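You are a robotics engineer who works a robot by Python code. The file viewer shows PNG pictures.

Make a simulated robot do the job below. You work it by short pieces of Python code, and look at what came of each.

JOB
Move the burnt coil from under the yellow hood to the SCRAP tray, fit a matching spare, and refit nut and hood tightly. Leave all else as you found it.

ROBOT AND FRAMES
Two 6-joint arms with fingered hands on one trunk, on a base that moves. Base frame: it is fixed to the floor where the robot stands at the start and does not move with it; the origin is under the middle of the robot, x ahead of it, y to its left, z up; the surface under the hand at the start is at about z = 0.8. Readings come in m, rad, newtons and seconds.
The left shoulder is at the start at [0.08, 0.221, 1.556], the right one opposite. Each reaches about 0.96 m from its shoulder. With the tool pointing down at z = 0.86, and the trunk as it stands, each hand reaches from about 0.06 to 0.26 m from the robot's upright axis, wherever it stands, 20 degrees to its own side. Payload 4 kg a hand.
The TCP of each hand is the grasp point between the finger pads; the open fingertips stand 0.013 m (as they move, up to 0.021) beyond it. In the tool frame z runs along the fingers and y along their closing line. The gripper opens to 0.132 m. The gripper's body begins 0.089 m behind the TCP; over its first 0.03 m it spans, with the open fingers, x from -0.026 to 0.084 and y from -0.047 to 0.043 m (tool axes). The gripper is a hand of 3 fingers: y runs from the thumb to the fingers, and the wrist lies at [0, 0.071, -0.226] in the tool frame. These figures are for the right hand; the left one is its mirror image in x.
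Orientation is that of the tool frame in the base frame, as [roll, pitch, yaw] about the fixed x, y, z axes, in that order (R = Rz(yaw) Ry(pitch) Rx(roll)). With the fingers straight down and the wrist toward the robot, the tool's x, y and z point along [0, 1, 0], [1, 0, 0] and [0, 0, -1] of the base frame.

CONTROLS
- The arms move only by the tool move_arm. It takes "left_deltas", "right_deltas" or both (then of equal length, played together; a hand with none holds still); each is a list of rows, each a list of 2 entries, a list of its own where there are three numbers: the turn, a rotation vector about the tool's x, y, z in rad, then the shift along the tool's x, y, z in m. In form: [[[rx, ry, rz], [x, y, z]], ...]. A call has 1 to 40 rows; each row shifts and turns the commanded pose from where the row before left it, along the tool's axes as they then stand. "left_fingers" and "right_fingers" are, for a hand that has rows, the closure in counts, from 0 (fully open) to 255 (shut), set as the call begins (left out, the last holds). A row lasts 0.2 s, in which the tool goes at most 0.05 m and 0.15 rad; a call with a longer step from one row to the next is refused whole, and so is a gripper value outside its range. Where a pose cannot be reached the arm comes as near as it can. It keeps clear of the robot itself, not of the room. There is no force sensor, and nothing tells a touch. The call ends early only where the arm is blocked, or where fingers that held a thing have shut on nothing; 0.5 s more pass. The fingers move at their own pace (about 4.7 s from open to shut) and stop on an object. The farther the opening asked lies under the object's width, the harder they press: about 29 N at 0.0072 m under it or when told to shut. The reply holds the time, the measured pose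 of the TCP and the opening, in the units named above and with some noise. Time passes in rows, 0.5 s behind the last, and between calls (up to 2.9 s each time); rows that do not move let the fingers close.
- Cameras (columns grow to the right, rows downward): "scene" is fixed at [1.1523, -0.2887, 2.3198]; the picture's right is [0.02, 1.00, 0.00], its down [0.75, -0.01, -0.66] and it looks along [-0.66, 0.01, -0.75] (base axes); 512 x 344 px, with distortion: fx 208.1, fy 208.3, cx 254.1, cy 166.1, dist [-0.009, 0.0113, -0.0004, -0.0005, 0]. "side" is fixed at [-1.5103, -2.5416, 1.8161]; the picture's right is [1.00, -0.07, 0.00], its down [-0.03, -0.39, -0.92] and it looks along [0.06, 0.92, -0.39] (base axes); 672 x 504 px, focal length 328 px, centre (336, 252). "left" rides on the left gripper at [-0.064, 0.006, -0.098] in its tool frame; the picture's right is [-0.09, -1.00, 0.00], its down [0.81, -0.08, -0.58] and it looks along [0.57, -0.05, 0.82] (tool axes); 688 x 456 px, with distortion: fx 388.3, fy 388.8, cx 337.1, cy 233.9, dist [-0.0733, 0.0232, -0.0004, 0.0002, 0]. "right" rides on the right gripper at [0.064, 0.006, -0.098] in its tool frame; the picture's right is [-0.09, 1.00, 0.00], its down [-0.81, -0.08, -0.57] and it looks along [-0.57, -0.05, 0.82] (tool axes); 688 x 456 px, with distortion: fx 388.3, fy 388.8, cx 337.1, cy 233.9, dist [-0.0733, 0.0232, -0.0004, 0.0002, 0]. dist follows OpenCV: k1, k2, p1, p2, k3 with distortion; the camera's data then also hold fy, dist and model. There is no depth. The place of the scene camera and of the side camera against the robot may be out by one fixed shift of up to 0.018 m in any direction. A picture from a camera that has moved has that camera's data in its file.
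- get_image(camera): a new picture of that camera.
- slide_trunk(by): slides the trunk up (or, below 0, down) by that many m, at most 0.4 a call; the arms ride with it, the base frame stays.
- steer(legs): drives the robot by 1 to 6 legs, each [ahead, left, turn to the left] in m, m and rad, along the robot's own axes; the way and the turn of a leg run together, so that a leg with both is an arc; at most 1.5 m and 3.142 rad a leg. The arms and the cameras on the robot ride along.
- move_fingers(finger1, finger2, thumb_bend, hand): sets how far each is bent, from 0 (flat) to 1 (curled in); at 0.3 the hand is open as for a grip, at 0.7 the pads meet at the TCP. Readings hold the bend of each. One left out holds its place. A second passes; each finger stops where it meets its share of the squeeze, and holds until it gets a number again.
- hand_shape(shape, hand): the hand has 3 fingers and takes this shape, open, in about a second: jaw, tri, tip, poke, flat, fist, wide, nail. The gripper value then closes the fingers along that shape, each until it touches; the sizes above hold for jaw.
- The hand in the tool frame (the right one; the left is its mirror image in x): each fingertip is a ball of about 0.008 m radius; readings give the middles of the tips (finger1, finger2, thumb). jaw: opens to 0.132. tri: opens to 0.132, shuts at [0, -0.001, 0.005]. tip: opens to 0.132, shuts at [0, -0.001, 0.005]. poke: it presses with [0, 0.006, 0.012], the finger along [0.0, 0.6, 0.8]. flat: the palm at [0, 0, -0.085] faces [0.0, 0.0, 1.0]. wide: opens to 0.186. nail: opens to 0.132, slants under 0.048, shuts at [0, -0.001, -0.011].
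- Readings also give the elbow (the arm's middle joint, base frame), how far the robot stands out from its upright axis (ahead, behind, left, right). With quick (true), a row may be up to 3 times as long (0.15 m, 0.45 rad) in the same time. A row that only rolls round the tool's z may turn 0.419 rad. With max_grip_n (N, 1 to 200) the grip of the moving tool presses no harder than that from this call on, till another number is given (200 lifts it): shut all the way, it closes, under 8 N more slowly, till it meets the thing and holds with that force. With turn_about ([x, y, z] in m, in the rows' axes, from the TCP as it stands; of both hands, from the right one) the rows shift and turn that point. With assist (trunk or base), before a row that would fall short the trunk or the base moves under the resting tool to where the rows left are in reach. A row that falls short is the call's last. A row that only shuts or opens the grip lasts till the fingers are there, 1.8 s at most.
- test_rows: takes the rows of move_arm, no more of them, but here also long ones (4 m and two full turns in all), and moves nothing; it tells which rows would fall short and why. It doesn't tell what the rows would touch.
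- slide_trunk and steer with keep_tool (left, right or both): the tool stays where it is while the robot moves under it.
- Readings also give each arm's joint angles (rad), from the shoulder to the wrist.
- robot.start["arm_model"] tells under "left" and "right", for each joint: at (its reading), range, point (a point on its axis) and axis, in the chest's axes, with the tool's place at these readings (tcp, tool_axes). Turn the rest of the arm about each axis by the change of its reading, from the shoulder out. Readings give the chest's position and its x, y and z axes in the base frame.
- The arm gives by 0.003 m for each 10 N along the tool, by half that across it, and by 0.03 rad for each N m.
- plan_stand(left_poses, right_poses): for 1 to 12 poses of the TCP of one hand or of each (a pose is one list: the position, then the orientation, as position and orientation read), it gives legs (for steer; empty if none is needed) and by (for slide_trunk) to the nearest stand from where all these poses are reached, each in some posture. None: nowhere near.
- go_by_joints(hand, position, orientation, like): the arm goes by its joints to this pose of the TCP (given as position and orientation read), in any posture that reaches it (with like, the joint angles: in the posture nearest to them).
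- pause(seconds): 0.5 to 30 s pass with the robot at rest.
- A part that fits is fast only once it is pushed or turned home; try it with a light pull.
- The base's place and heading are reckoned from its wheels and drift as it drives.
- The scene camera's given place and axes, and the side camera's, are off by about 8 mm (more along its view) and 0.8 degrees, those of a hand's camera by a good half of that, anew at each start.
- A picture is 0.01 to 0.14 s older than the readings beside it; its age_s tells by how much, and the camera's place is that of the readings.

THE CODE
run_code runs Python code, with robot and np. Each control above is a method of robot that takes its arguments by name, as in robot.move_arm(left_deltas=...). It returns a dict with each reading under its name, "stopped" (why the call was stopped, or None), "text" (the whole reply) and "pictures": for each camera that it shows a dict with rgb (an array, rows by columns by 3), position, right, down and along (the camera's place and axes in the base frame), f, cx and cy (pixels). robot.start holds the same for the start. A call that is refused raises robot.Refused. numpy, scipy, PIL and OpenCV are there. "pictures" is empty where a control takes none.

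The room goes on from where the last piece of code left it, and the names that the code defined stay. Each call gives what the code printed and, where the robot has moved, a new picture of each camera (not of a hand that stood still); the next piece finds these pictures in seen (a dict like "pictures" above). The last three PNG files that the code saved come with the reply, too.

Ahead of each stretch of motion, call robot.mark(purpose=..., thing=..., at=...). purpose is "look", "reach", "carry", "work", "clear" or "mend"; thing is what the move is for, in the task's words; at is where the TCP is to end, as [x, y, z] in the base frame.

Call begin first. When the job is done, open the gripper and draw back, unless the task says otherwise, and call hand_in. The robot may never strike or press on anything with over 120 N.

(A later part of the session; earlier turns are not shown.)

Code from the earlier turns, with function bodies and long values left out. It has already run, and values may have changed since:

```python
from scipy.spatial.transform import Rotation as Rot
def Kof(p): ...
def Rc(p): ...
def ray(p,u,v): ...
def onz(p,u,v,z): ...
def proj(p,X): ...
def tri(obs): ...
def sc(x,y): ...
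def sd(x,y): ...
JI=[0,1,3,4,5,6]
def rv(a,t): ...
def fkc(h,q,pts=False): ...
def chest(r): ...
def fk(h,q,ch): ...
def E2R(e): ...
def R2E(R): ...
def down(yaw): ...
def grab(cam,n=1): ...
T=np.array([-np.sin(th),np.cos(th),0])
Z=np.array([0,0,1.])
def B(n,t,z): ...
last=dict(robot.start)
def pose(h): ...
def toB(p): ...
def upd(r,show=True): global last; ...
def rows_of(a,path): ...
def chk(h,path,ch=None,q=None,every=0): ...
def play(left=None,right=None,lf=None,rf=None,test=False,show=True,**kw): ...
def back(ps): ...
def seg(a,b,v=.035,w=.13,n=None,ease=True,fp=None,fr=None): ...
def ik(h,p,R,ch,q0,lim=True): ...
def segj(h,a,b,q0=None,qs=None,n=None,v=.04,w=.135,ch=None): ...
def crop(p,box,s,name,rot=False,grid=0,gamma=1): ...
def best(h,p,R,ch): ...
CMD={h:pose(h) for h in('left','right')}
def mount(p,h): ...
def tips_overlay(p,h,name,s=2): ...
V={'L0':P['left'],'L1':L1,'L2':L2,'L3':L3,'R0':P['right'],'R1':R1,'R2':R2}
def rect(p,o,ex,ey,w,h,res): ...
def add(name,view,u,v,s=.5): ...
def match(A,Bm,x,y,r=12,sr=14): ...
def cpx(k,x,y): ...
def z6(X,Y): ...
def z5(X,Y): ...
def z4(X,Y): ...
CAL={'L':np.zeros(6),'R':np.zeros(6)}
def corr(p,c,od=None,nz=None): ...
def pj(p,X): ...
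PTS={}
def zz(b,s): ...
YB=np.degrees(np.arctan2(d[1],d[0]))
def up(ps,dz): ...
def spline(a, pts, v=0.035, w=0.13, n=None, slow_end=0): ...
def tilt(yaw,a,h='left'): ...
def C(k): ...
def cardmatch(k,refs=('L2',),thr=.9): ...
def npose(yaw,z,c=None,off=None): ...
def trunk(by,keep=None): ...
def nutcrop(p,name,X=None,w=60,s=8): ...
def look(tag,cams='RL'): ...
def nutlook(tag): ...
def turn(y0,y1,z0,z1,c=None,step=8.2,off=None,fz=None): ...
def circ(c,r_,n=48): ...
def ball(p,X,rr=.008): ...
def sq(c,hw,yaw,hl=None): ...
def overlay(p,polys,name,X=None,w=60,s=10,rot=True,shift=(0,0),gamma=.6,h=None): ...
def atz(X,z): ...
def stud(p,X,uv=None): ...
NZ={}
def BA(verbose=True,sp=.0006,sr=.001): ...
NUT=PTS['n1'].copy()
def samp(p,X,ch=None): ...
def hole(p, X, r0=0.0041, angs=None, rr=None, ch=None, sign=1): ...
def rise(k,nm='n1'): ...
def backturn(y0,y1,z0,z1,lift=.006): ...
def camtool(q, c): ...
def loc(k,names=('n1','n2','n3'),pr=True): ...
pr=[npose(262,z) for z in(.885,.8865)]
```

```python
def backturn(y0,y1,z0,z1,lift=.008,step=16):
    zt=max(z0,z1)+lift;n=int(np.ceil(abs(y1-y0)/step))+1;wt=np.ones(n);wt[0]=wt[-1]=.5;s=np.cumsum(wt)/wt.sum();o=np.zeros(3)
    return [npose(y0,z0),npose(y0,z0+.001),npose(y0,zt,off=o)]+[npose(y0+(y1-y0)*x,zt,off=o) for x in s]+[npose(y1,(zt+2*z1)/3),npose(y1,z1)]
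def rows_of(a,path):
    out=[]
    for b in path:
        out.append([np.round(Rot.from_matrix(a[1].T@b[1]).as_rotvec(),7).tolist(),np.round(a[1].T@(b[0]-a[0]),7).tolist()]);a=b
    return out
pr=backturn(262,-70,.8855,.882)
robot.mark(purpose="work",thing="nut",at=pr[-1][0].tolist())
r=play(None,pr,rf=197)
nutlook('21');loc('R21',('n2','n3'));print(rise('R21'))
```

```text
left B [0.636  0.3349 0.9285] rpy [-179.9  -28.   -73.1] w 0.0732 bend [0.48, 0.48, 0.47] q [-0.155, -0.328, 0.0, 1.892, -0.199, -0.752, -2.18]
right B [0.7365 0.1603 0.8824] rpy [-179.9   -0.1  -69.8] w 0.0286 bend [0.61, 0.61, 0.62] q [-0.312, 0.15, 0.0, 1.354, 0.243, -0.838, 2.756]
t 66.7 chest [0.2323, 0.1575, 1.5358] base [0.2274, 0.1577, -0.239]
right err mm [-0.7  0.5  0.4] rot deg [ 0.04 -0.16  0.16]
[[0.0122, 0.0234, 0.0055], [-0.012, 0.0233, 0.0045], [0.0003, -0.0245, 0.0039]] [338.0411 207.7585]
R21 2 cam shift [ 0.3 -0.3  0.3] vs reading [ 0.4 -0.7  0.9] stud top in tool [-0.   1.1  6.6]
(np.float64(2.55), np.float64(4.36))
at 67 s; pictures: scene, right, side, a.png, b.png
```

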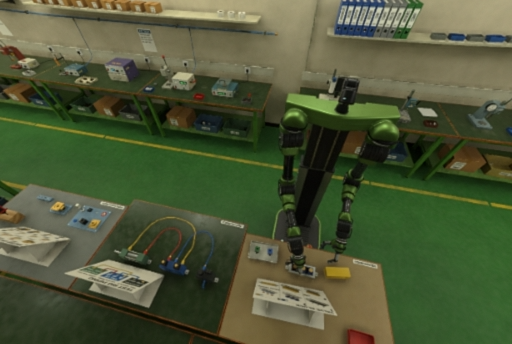

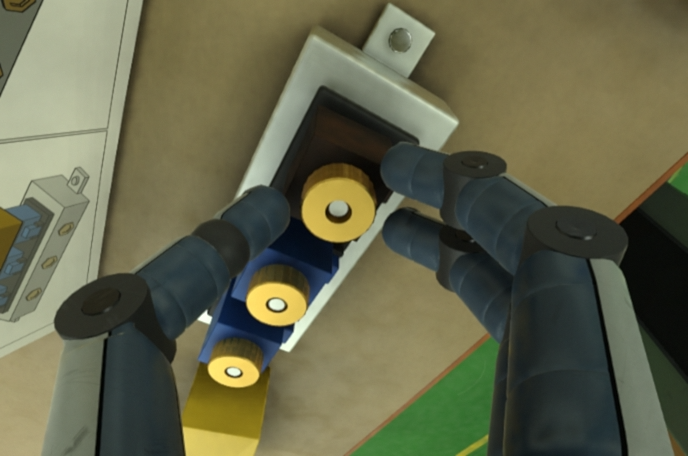

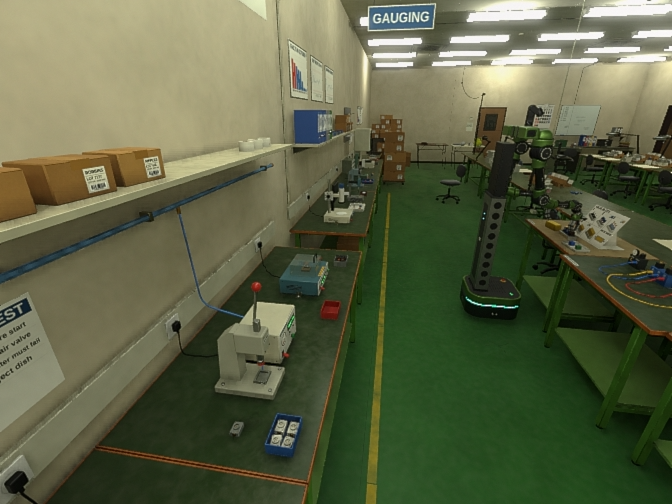

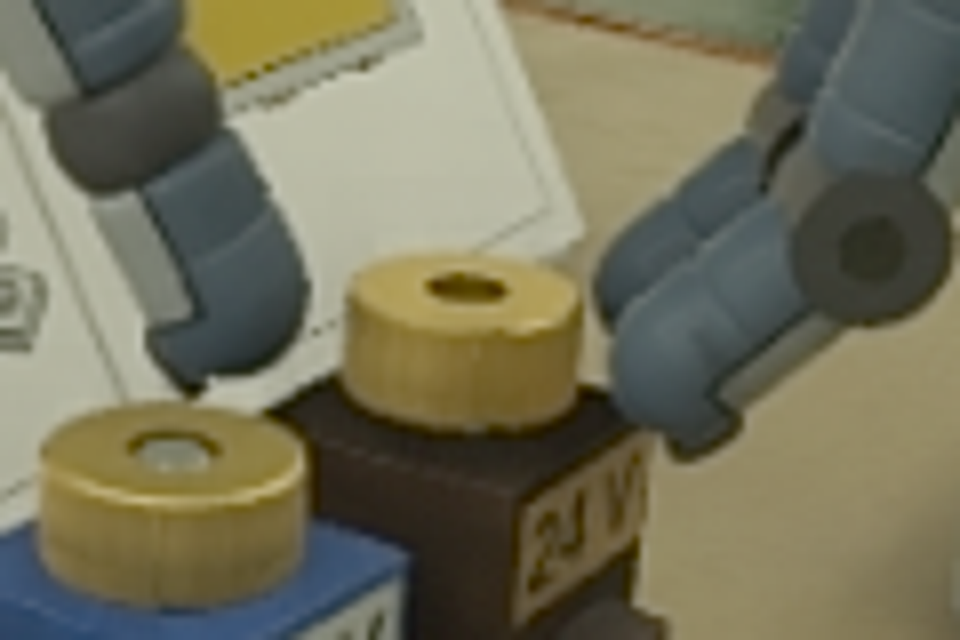

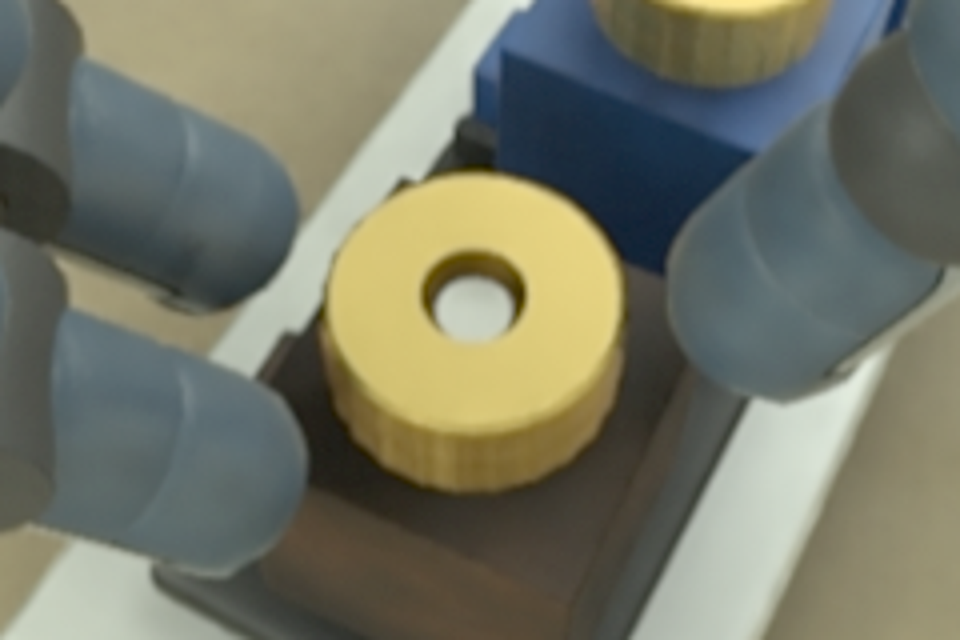

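```python
def rise2(k,guess,names=('n2','n3')):
    p,(tp,tR)=loc(k,names,pr=False);X=PTS['n1']+guess*Z
    for i in range(2):
        c,r_=hole(p,X,rr=np.linspace(-.0012,.002,65));d=X-p['position'];hd=np.linalg.norm(d[:2]);X=X+Z*((c-X)[:2]@d[:2]/hd)*(-d[2])/hd
    print(k,'nut top over stud top',round((X[2]-PTS['n1'][2])*1000,2),'r',round(r_*1000,2),'nut top in tool',(tR.T@(c-tp)*1000).round(1))
r=play(None,[npose(-70,.882)]*2+turn(-70,100,.882,.8832,step=6),rf=255,max_grip_n=12)
look('22');loc('R22');rise2('R22',.0034,('n1','n2'))
if not r['stopped'] and np.linalg.norm(pose('right')[0]-CMD['right'][0])<.004:
    r=play(None,turn(100,262,.8832,.8862,step=6))
nutlook('23');loc('R23',('n2','n3'));rise2('R23',.005)
```

```text
left B [0.6358 0.3354 0.9284] rpy [180.  -28.  -73.1] w 0.0732 bend [0.48, 0.48, 0.47] q [-0.157, -0.33, 0.0, 1.894, -0.201, -0.75, -2.18]
right B [0.7337 0.1581 0.8832] rpy [-179.9   -0.1  100.1] w 0.0135 bend [0.66, 0.66, 0.66] q [-0.358, 0.651, 0.0, 0.581, -0.04, -1.925, -0.061]
t 74.4 chest [0.2332, 0.1577, 1.5337] base [0.2275, 0.1577, -0.239]
right err mm [-0.7 -0.2  0. ] rot deg [0.07 0.13 0.1 ]
R22 2 cam shift [-0.7  0.9 -0.1] vs reading [-0.8  0.1  0.4] stud top in tool [-0.5  3.   6.9]
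R22 nut top over stud top 2.95 r 4.28 nut top in tool [-0.5  2.9  3.9]
left B [0.6362 0.3351 0.9282] rpy [180.  -28.  -73.1] w 0.0732 bend [0.48, 0.48, 0.47] q [-0.157, -0.33, 0.0, 1.892, -0.199, -0.75, -2.18]
right B [0.7371 0.159  0.8851] rpy [-179.7   -0.4  -98. ] w 0.0127 bend [0.67, 0.67, 0.66] q [-0.393, 0.145, 0.0, 1.365, -0.258, -0.843, -2.751]
t 80.4 chest [0.2342, 0.1567, 1.5367] base [0.2274, 0.1577, -0.239]
right err mm [-0.3 -0.2 -1.1] rot deg [-0.37 -0.3  -0.03]
[[0.012, 0.0128, 0.005], [-0.0124, 0.0141, 0.0051], [0.0006, -0.0157, 0.0038]] [338.3029 207.3038]
R23 2 cam shift [-0.7  0.3 -0. ] vs reading [-0.1 -0.8  0. ] stud top in tool [-1.   1.1  8.5]
R23 nut top over stud top 3.61 r 4.23 nut top in tool [-1.   1.1  4.8]
at 80 s; pictures: scene, right, side, a.png, b.png
```

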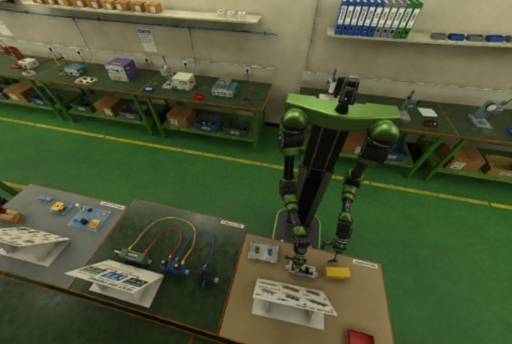

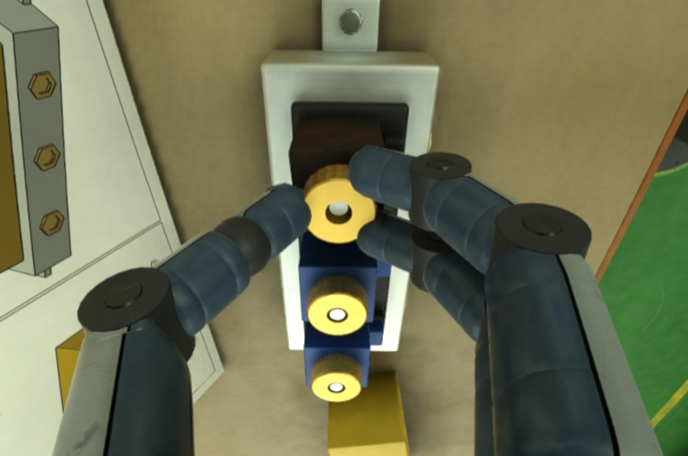

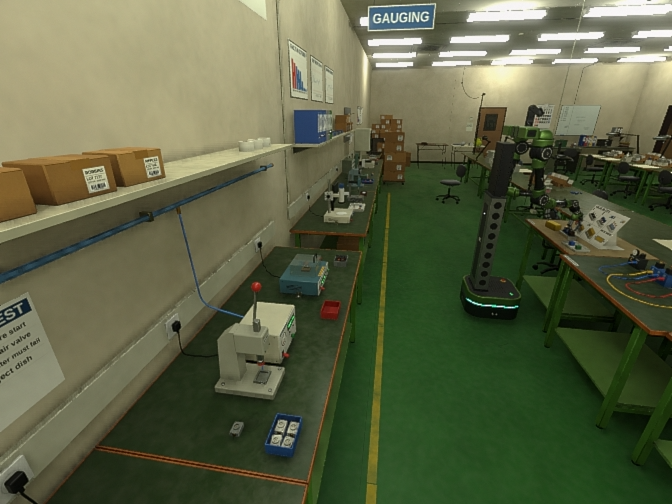

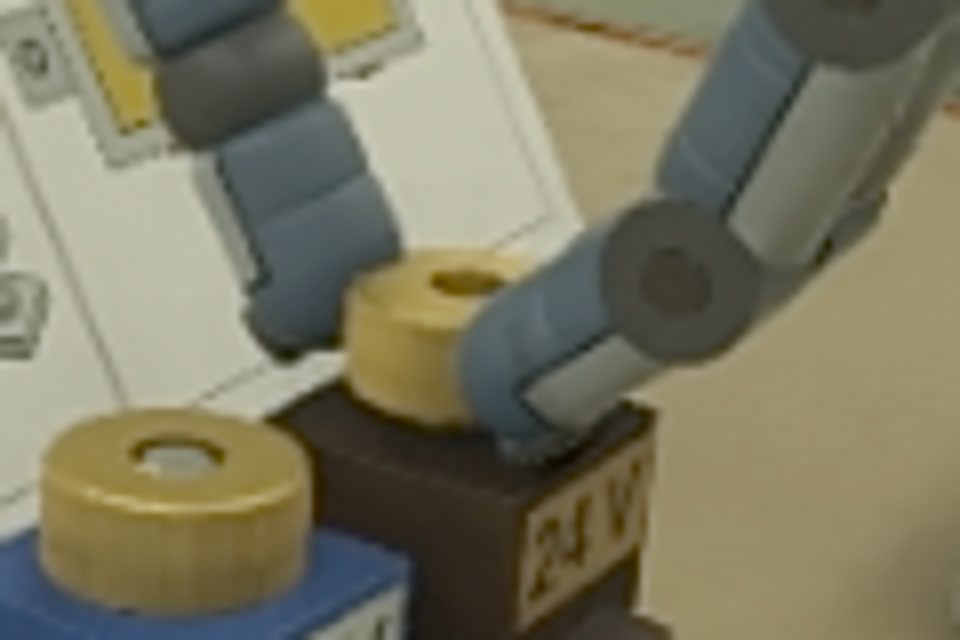

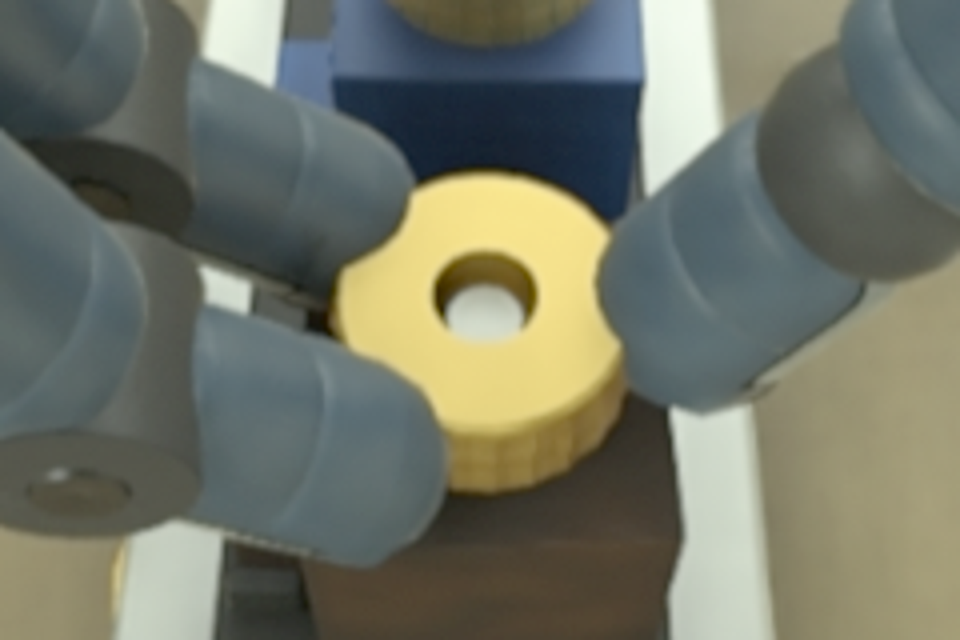

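```python
def rise2(k,guess,names=('n2','n3')):
    p,(tp,tR)=loc(k,names,pr=False);X=PTS['n1']+guess*Z
    for i in range(2):
        c,r_=hole(p,X,rr=np.linspace(-.0008,.0016,49));d=X-p['position'];hd=np.linalg.norm(d[:2]);X=X+Z*((c-X)[:2]@d[:2]/hd)*(-d[2])/hd
    print(k,'nut top over stud top',round((X[2]-PTS['n1'][2])*1000,2),'r',round(r_*1000,2),'nut top in tool',(tR.T@(c-tp)*1000).round(1),'hand-cmd',(toB(tp-CMD['right'][0])*1000).round(1))
    return X[2]-PTS['n1'][2]
def stroke_out(tag,h):
    # h: nut top over stud top now
    z=NUT[2]+h+.0026
    r=play(None,backturn(262,-70,CMD['right'][0][2]-.001,z),rf=197,show=False)
    look(tag+'a','R');rise2('R'+tag+'a',h)
    if r['stopped']: return
    r=play(None,[npose(-70,z)]*2,rf=255,max_grip_n=12,show=False)
    r=play(None,turn(-70,262,z,z+.0045,step=8.55,fz=lambda x:.3*x+.7*x**4))
    nutlook(tag);return rise2('R'+tag,h+.0012)
robot.mark(purpose="work",thing="nut",at=npose(262,.887)[0].tolist())
hN=stroke_out('24',.0036)
```

```text
R24a nut top over stud top 3.91 r 4.23 nut top in tool [0.5 0.1 2.6] hand-cmd [-1.5 -0.3  0.3]
left B [0.6363 0.3352 0.9282] rpy [180.  -28.  -73.1] w 0.0732 bend [0.48, 0.48, 0.47] q [-0.155, -0.328, 0.0, 1.892, -0.199, -0.75, -2.18]
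right B [0.7356 0.16   0.8846] rpy [179.9  -0.4 -98. ] w 0.0153 bend [0.67, 0.68, 0.64] q [-0.394, 0.147, 0.0, 1.361, -0.255, -0.848, -2.749]
t 96.4 chest [0.2346, 0.157, 1.5341] base [0.2274, 0.1577, -0.239]
right err mm [-1.8  0.9 -2.8] rot deg [-0.41  0.11 -0.03]
[[0.0129, 0.0122, 0.0052], [-0.0119, 0.0126, 0.0047], [0.0004, -0.0177, 0.0039]] [335.8986 205.9539]
R24 nut top over stud top 4.82 r 4.25 nut top in tool [-0.3  0.4  3.2] hand-cmd [-1.1 -0.4 -2.7]
at 96 s; pictures: scene, side, a.png, b.png
```

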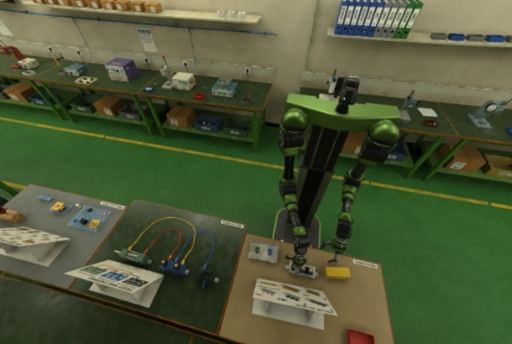

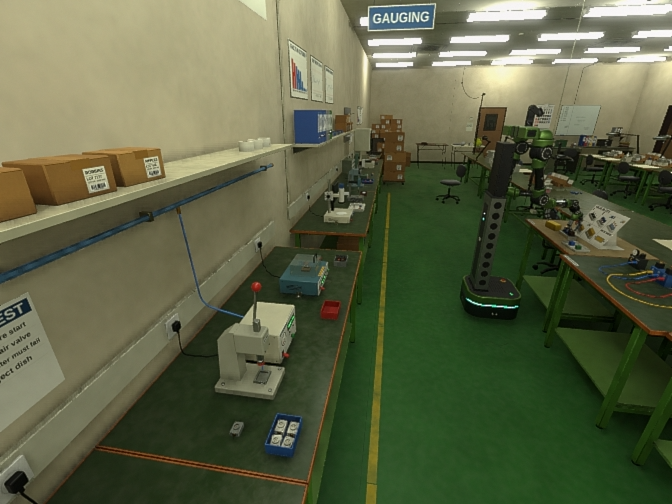

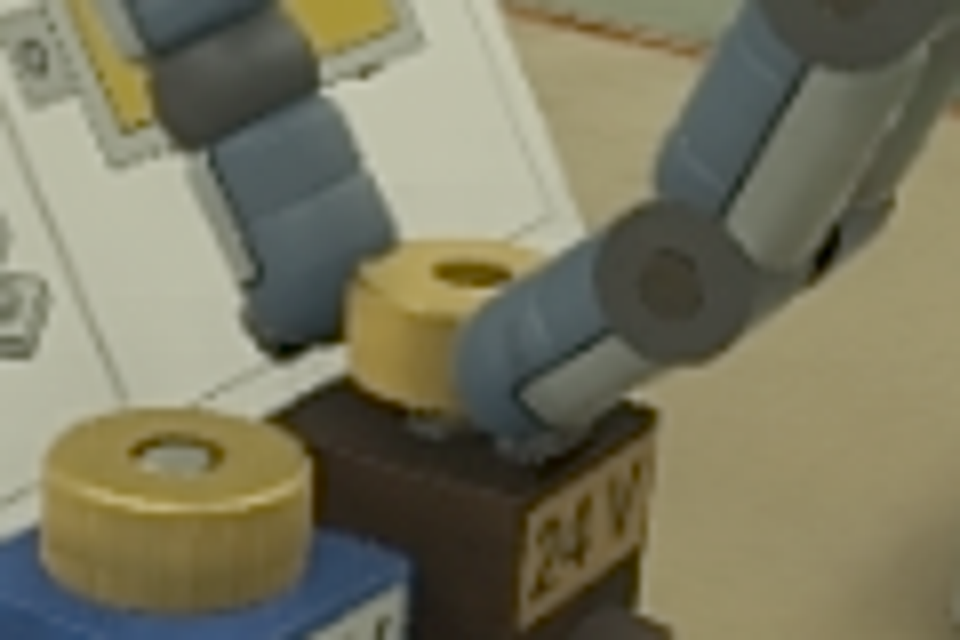

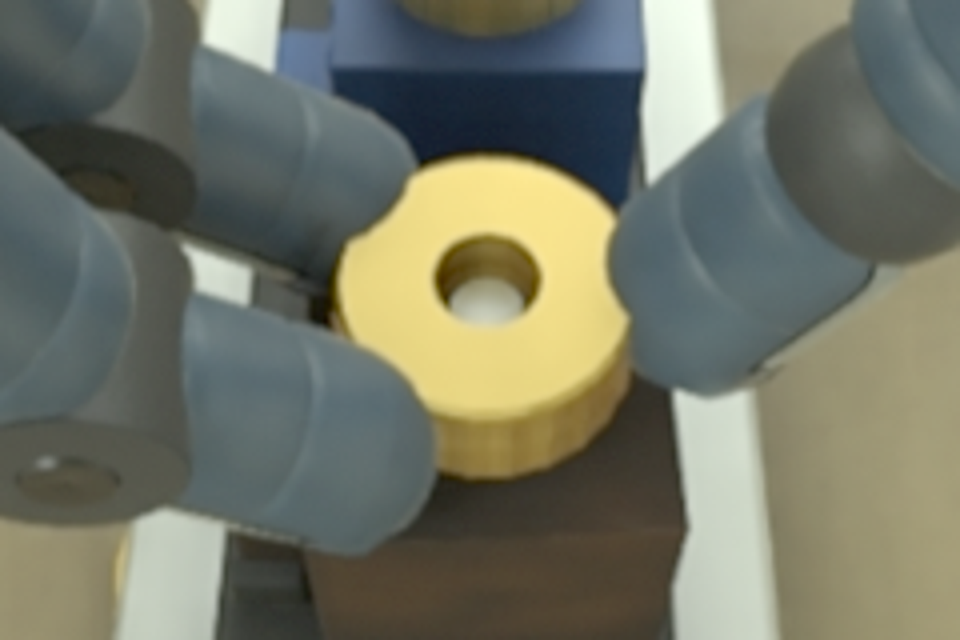

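```python
robot.mark(purpose="work",thing="nut",at=npose(262,.888)[0].tolist())
hN=stroke_out('25',.0049)
```

```text
R25a nut top over stud top 5.03 r 4.24 nut top in tool [1.1 0.2 2.7] hand-cmd [-1.7  0.1  0.3]
left B [0.636  0.335  0.9284] rpy [180.  -28.  -73.1] w 0.0732 bend [0.48, 0.48, 0.47] q [-0.155, -0.328, 0.0, 1.89, -0.199, -0.752, -2.18]
right B [0.7368 0.1593 0.8888] rpy [179.7  -0.2 -98.3] w 0.0166 bend [0.68, 0.68, 0.63] q [-0.391, 0.148, 0.0, 1.37, -0.25, -0.86, -2.752]
t 112.6 chest [0.2328, 0.1567, 1.5367] base [0.2274, 0.1577, -0.239]
right err mm [-0.7  0.1  0.1] rot deg [-0.2   0.24 -0.26]
[[0.0118, 0.0113, 0.0053], [-0.0118, 0.0122, 0.0053], [-0.0004, -0.0182, 0.0027]] None
R25 nut top over stud top 9.41 r 4.27 nut top in tool [-0.8 -0.5  2.5] hand-cmd [-0.9 -1.1  0. ]
at 113 s; pictures: scene, right, side, a.png, b.png
```

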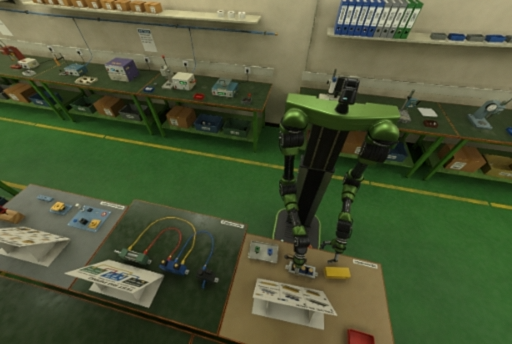

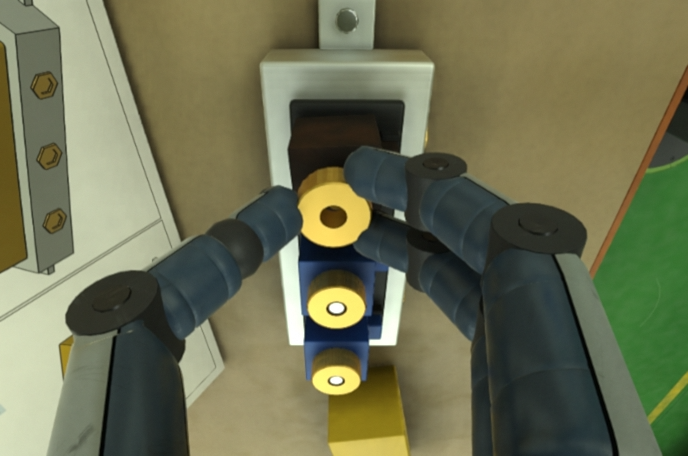

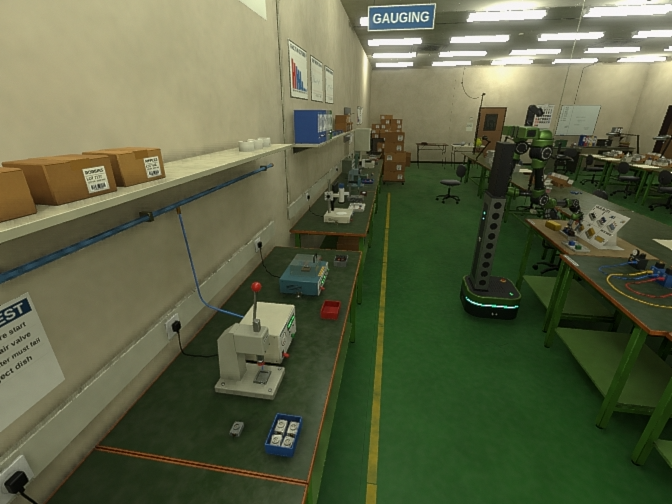

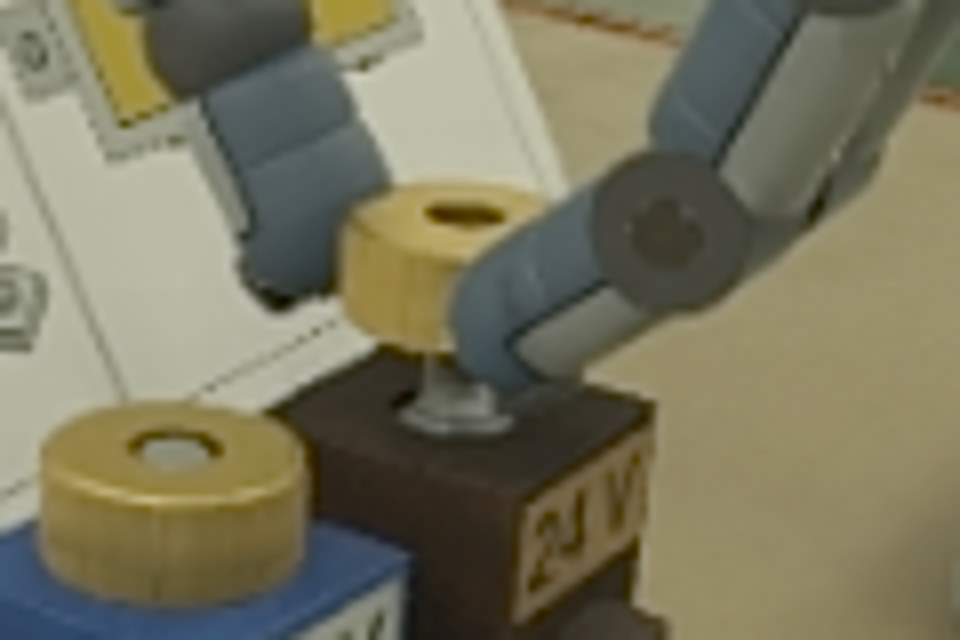

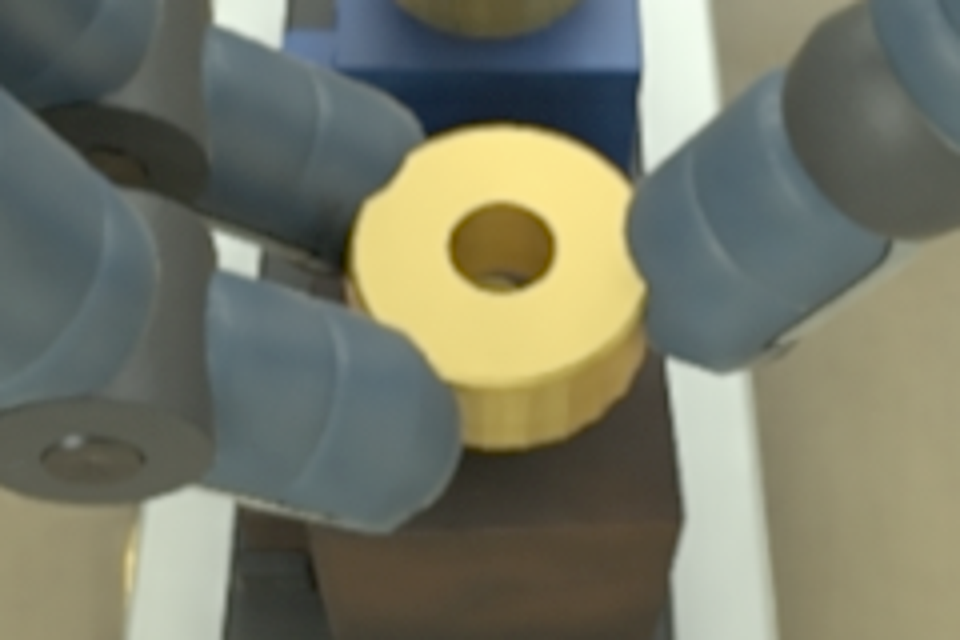

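```python
crop(V['L1'],(430,280,550,350),10,'a.png',grid=10,gamma=.7);crop(V['L2'],(510,190,688,290),7,'b.png',grid=10,gamma=.7)
c0,Rch=chest(last);MO=B(-.0056,0,.0039)
for dz in(-.1,-.14,-.18,-.22,-.26):
    ch=(c0+dz*Z-MO,Rch);print('dz',dz)
    for nm,h,p,R in[('scrap0','left',B(1.0,.52,.838),down(-75)),('scrap10','left',B(1.0,.52,.838),rv(T,-.17)@down(-75)),('spare','left',B(.6645,-.018,.832),down(85.4)),('spare up','left',B(.6645,-.018,.89),down(85.4)),('spare B','left',B(.6645,-.018,.832),down(-94.6)),('fit','left',B(.736,.159,.92),down(-103.6)),('fitB','left',B(.736,.159,.92),down(76.4)),('rwait','right',B(.68,-.26,.93),tilt(250,25,'right')),('rwatch','right',B(.6,.05,.91),tilt(205,30,'right'))]:
        e,q=best(h,p,R,ch);print('   ',nm,e,q[JI].round(2))
```

```text
dz -0.1
    scrap0 0.0412 [ 0.09  0.94  0.23 -0.53 -0.52 -2.34]
    scrap10 0.0198 [ 0.09  0.91  0.23 -0.71 -0.38 -2.13]
    spare 0.0163 [-0.75  0.92  0.23  0.54 -1.59  0.81]
    spare up 0.0 [-0.75  0.87  0.5   0.55 -1.8   0.93]
    spare B 0.0 [-0.95  0.55  0.91 -0.67 -1.2  -1.86]
    fit 0.0 [-0.6   0.29  1.57 -0.39 -1.28 -2.54]
    fitB 0.0403 [-0.47  0.95  0.37  0.33 -2.01  0.51]
    rwait 0.0 [ 0.79  0.26  1.58  0.72 -1.47  2.68]
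    rwatch 0.0 [-0.23 -0.48  2.22 -0.49 -1.05 -1.74]
dz -0.14
    scrap0 0.0246 [ 0.08  1.    0.23 -0.48 -0.59 -2.4 ]
    scrap10 0.0015 [ 0.09  0.96  0.23 -0.62 -0.45 -2.24]
    spare 0.0006 [-0.75  0.98  0.23  0.54 -1.66  0.84]
    spare up 0.0 [-0.75  0.81  0.73  0.58 -1.95  1.02]
    spare B 0.0 [-0.95  0.53  1.07 -0.64 -1.3  -1.94]
    fit 0.0 [-0.6   0.31  1.66 -0.38 -1.38 -2.58]
    fitB 0.0552 [-0.47  1.07  0.23  0.33 -2.01  0.51]
    rwait 0.0 [ 0.79  0.28  1.67  0.72 -1.56  2.75]
    rwatch 0.0 [-0.23 -0.46  2.33 -0.46 -1.16 -1.8 ]
dz -0.18
    scrap0 0.01 [ 0.08  1.05  0.23 -0.44 -0.66 -2.45]
    scrap10 0.0 [ 0.09  0.82  0.64 -0.41 -0.68 -2.48]
    spare 0.0 [-0.75  0.83  0.65  0.57 -1.89  0.98]
    spare up 0.0115 [-0.76  0.84  0.78  0.6  -2.01  1.08]
    spare B 0.0 [-0.95  0.52  1.19 -0.62 -1.4  -2.01]
    fit 0.0 [-0.6   0.35  1.73 -0.38 -1.48 -2.62]
    fitB 0.0742 [-0.48  1.11  0.23  0.34 -2.01  0.55]
    rwait 0.0 [ 0.79  0.31  1.74  0.72 -1.64  2.82]
    rwatch 0.0 [-0.23 -0.43  2.43 -0.44 -1.28 -1.86]
dz -0.22
    scrap0 0.0 [ 0.08  1.02  0.4  -0.37 -0.81 -2.54]
    scrap10 0.0 [ 0.09  0.79  0.82 -0.35 -0.82 -2.56]
    spare 0.0011 [-0.75  0.8   0.81  0.6  -2.01  1.07]
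    spare up 0.0324 [-0.76  0.95  0.65  0.61 -2.01  1.09]
    spare B 0.0 [-0.95  0.53  1.29 -0.62 -1.49 -2.08]
    fit 0.0 [-0.6   0.39  1.78 -0.37 -1.57 -2.66]
    fitB 0.0956 [-0.49  1.15  0.23  0.35 -2.01  0.59]
    rwait 0.0 [ 0.79  0.36  1.8   0.73 -1.72  2.89]
    rwatch 0.0 [-0.23 -0.38  2.52 -0.43 -1.41 -1.93]
dz -0.26
    scrap0 0.0 [ 0.08  0.96  0.63 -0.33 -0.97 -2.62]
    scrap10 0.0 [ 0.09  0.78  0.94 -0.32 -0.93 -2.61]
    spare 0.0234 [-0.76  0.89  0.72  0.61 -2.01  1.09]
    spare up 0.0479 [-0.76  1.13  0.4   0.6  -2.01  1.06]
    spare B 0.0 [-0.95  0.55  1.37 -0.61 -1.57 -2.14]
    fit 0.0 [-0.6   0.45  1.83 -0.38 -1.67 -2.69]
    fitB 0.1173 [-0.49  1.19  0.23  0.36 -2.01  0.63]
    rwait 0.0 [ 0.79  0.41  1.85  0.74 -1.79  2.96]
    rwatch 0.0128 [-0.23 -0.28  2.57 -0.42 -1.55 -1.99]
at 113 s; pictures: a.png, b.png
```

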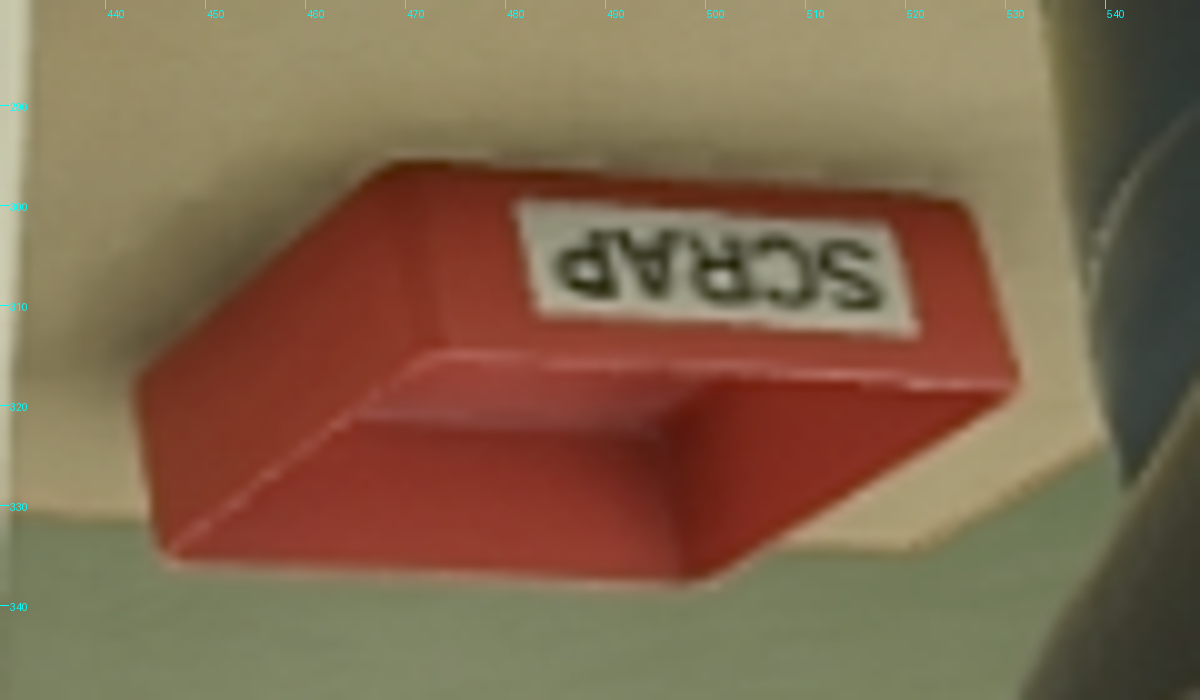

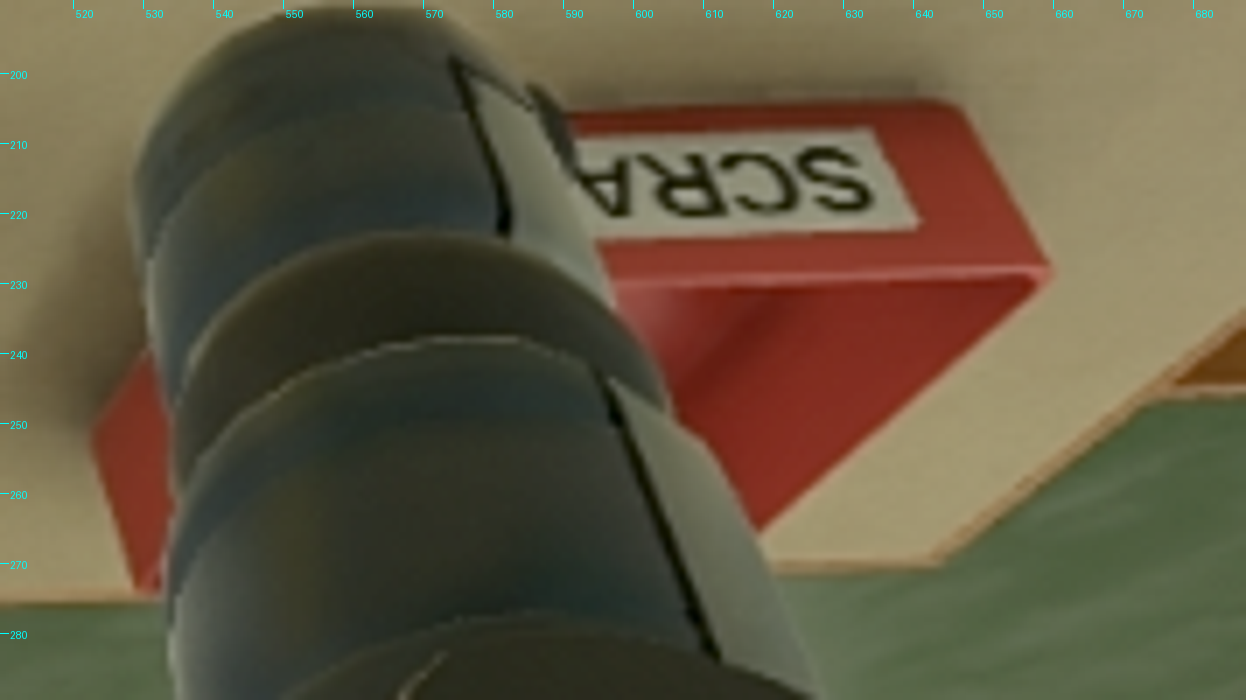

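```python
c1=corr(V['L1'],CAL['L'],np.array([.003,.0027,.0012]),NZ['L1']);c2=corr(V['L2'],CAL['L'],nz=NZ['L2'])
za=zz((430,280),10);zb=zz((510,190),7)
for a_,b_ in[((1020,382),(1053,272)),((160,560),(137,592)),((918,337),(920,228))]: X,e=tri([(c1,*za(*a_)),(c2,*zb(*b_))]);print(toB(X),e)
print('base',[toB(onz(c1,*za(*a_),.798)) for a_ in[(395,158),(968,203),(133,385)]])
for z in(.838,): print('rim',[toB(onz(c1,*za(*a_),z)) for a_ in[(430,352),(1025,388),(705,588),(155,566)]])
NUTGRIP=V['R25']
a=CMD['right']
Rpark=(B(.66,-.26,1.085),tilt(250,20,'right'))
pr=[up(a,z) for z in(.002,.006,.014)]
pr+=spline(pr[-1],[(B(.732,.135,.95),down(260)),Rpark],v=.04)
Lc=(atz(NUT,.905),down(YB-180))
n0=6;pl=[CMD['left']]*n0+segj('left',CMD['left'],Lc,n=len(pr)-n0+1)
chk('right',pr);chk('left',pl);print(len(pr),len(pl))
print(np.c_[toB(np.array([p for p,_ in pl]))[:len(pr)],toB(np.array([p for p,_ in pr]))])
for h,p_ in(('left',pl),('right',pr)): print(np.linalg.norm(np.array(rows_of(CMD[h],p_)),axis=2).max(0))
play(pl,pr,test=True);
```

```text
[0.987  0.6212 0.8335] [array([0.4, 0.1]), array([-0.8, -0.1])]
[1.0954 0.4909 0.8371] [array([ 0.1, -0. ]), array([-0.1,  0. ])]
[0.9771 0.5924 0.8296] [array([0.1, 0. ]), array([-0.1, -0. ])]
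base [array([0.9812, 0.4922, 0.798 ]), array([0.9833, 0.6171, 0.798 ]), array([1.098 , 0.4924, 0.798 ])]
rim [array([0.9777, 0.489 , 0.838 ]), array([0.9786, 0.6141, 0.838 ]), array([1.095 , 0.6168, 0.838 ]), array([1.0966, 0.49  , 0.838 ])]
right n 16 worst 0.1397 qmin [-0.38  0.    1.36 -0.24 -1.6  -3.  ] qmax [ 0.62  0.22  2.05  0.4  -0.85 -2.76] end [ 0.62  0.22  1.94  0.4  -1.6  -3.  ]
left n 17 worst 0.0 qmin [-0.59 -0.32  1.21 -0.46 -0.95 -2.38] qmax [-0.16  0.3   1.88 -0.2  -0.76 -2.18] end [-0.59  0.3   1.21 -0.46 -0.95 -2.38]
16 17
[[ 0.635   0.335   0.93    0.7375  0.1591  0.8907]
 [ 0.635   0.335   0.93    0.7375  0.1591  0.8947]
 [ 0.635   0.335   0.93    0.7375  0.1591  0.9027]
 [ 0.635   0.335   0.93    0.7356  0.1511  0.9224]
 [ 0.635   0.335   0.93    0.7312  0.1315  0.9533]
 [ 0.635   0.335   0.93    0.7263  0.1077  0.9739]
 [ 0.6416  0.3288  0.9243  0.721   0.0813  0.9935]
 [ 0.6547  0.3156  0.9143  0.7153  0.0524  1.0117]
 [ 0.6674  0.3012  0.9062  0.7093  0.0207  1.0284]
 [ 0.6796  0.2856  0.8999  0.7029 -0.0139  1.0434]
 [ 0.6911  0.2689  0.8955  0.6962 -0.0514  1.0564]
 [ 0.7017  0.2511  0.8931  0.6889 -0.092   1.0673]
 [ 0.7114  0.2322  0.8925  0.6813 -0.1358  1.0757]
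 [ 0.72    0.2123  0.8937  0.6731 -0.1829  1.0816]
 [ 0.7274  0.1915  0.8969  0.6645 -0.2334  1.0846]
 [ 0.7334  0.17    0.9018  0.66   -0.26    1.085 ]]
[0.0728 0.0229]
[0.0366 0.0513]
right hand would fall short: row 9, 10, 11, 12, 13, 14, 15, 16, 17 (row 9: joint 6 at its end (1 is at the shoulder); short by 0.031 m and 0.035 rad; another posture of the arm reaches the last pose; with assist the robot looks for a place from which the rows are in reach)
left fingertips at the last pose, as now bent (base frame): [[0.713, -0.002, 0.898], [0.707, -0.025, 0.898], [0.797, -0.035, 0.899]]
right fingertips at the last pose, as now bent (base frame): [[0.561, -0.415, 1.077], [0.568, -0.394, 1.085], [0.592, -0.415, 1.083]]
at 113 s; pictures: scene, side
```

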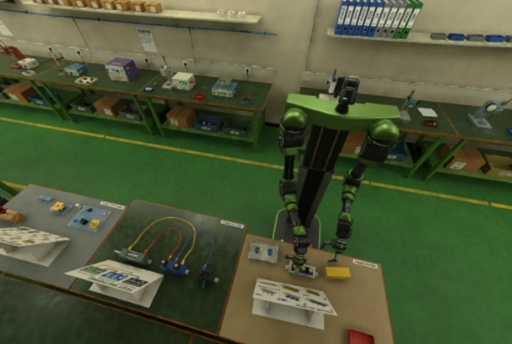

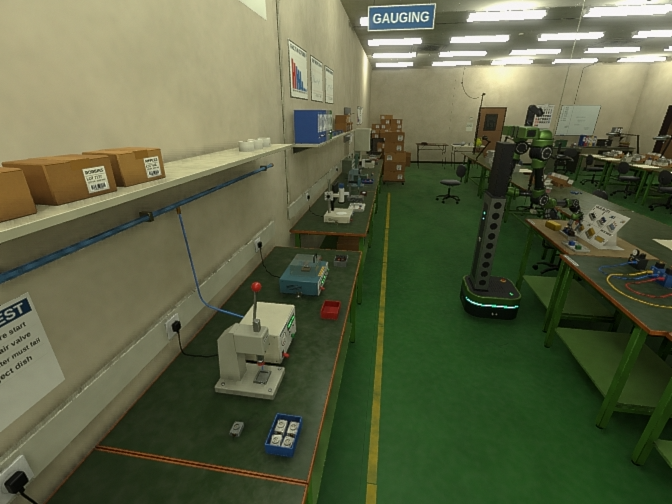

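```python
Rpark=(B(.66,-.24,1.07),tilt(208,18,'right'))
pr=[up(a,z) for z in(.002,.006,.014)]
pr+=spline(pr[-1],[(B(.732,.135,.95),down(256)),Rpark],v=.037)
Lc=(atz(NUT,.905),down(YB-180))
n0=7;pl=[CMD['left']]*n0+seg(CMD['left'],Lc,n=len(pr)-n0+1)
chk('right',pr);chk('left',pl);print(len(pr),len(pl))
for h,p_ in(('left',pl),('right',pr)): print(np.linalg.norm(np.array(rows_of(CMD[h],p_)),axis=2).max(0))
t=play(pl,pr,test=True)
if 'every row' in t['text']:
    robot.mark(purpose="carry",thing="nut",at=Rpark[0].tolist())
    r=play(pl,pr,lf=145)
    look('26');print(last['left_fingertips'],last['right_fingertips']);loc('L26')
    crop(V['L26'],(220,40,440,260),5,'a.png',grid=10,gamma=.5)
```

```text
right n 17 worst 0.0 qmin [-0.38 -0.05  1.36 -0.26 -1.29 -2.82] qmax [ 0.64  0.16  2.08  0.11 -0.85 -2.67] end [ 0.64  0.03  2.01  0.11 -1.29 -2.82]
left n 18 worst 0.0 qmin [-0.59 -0.32  1.21 -0.46 -0.96 -2.38] qmax [-0.16  0.3   1.88 -0.2  -0.76 -2.17] end [-0.59  0.3   1.21 -0.46 -0.95 -2.38]
17 18
[0.072  0.0204]
[0.0777 0.0456]
every row is in reach
left fingertips at the last pose, as now bent (base frame): [[0.713, -0.002, 0.898], [0.707, -0.025, 0.898], [0.797, -0.035, 0.899]]
right fingertips at the last pose, as now bent (base frame): [[0.566, -0.386, 1.062], [0.586, -0.374, 1.069], [0.589, -0.406, 1.068]]
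left B [0.7359 0.1591 0.9027] rpy [-179.7    0.2 -103.5] w 0.0566 bend [0.53, 0.53, 0.53] q [-0.599, 0.283, 0.0, 1.232, -0.468, -0.96, -2.374]
right B [ 0.6589 -0.2385  1.0713] rpy [-179.9   18.  -152.2] w 0.0166 bend [0.68, 0.68, 0.63] q [0.644, 0.016, 0.0, 2.04, 0.11, -1.304, -2.815]
t 117.6 chest [0.2326, 0.154, 1.5365] base [0.2274, 0.1577, -0.239]
left err mm [-0.   0.2 -2.3] rot deg [ 0.17 -0.26  0.08]
right err mm [-1.1  1.5  1.3] rot deg [-0.03 -0.09 -0.26]
[[-0.0118, 0.0363, 0.0049], [0.012, 0.036, 0.004], [0.0001, -0.037, 0.0038]] [[0.0118, 0.0113, 0.0053], [-0.0118, 0.0122, 0.0053], [0.0001, -0.0188, 0.0027]]
L26 0 cam shift [0. 0. 0.] vs reading [ 0.1 -1.3 -0.7] stud top in tool [-1.1  0.1 25.4]
at 118 s; pictures: scene, right, left, side, a.png
```

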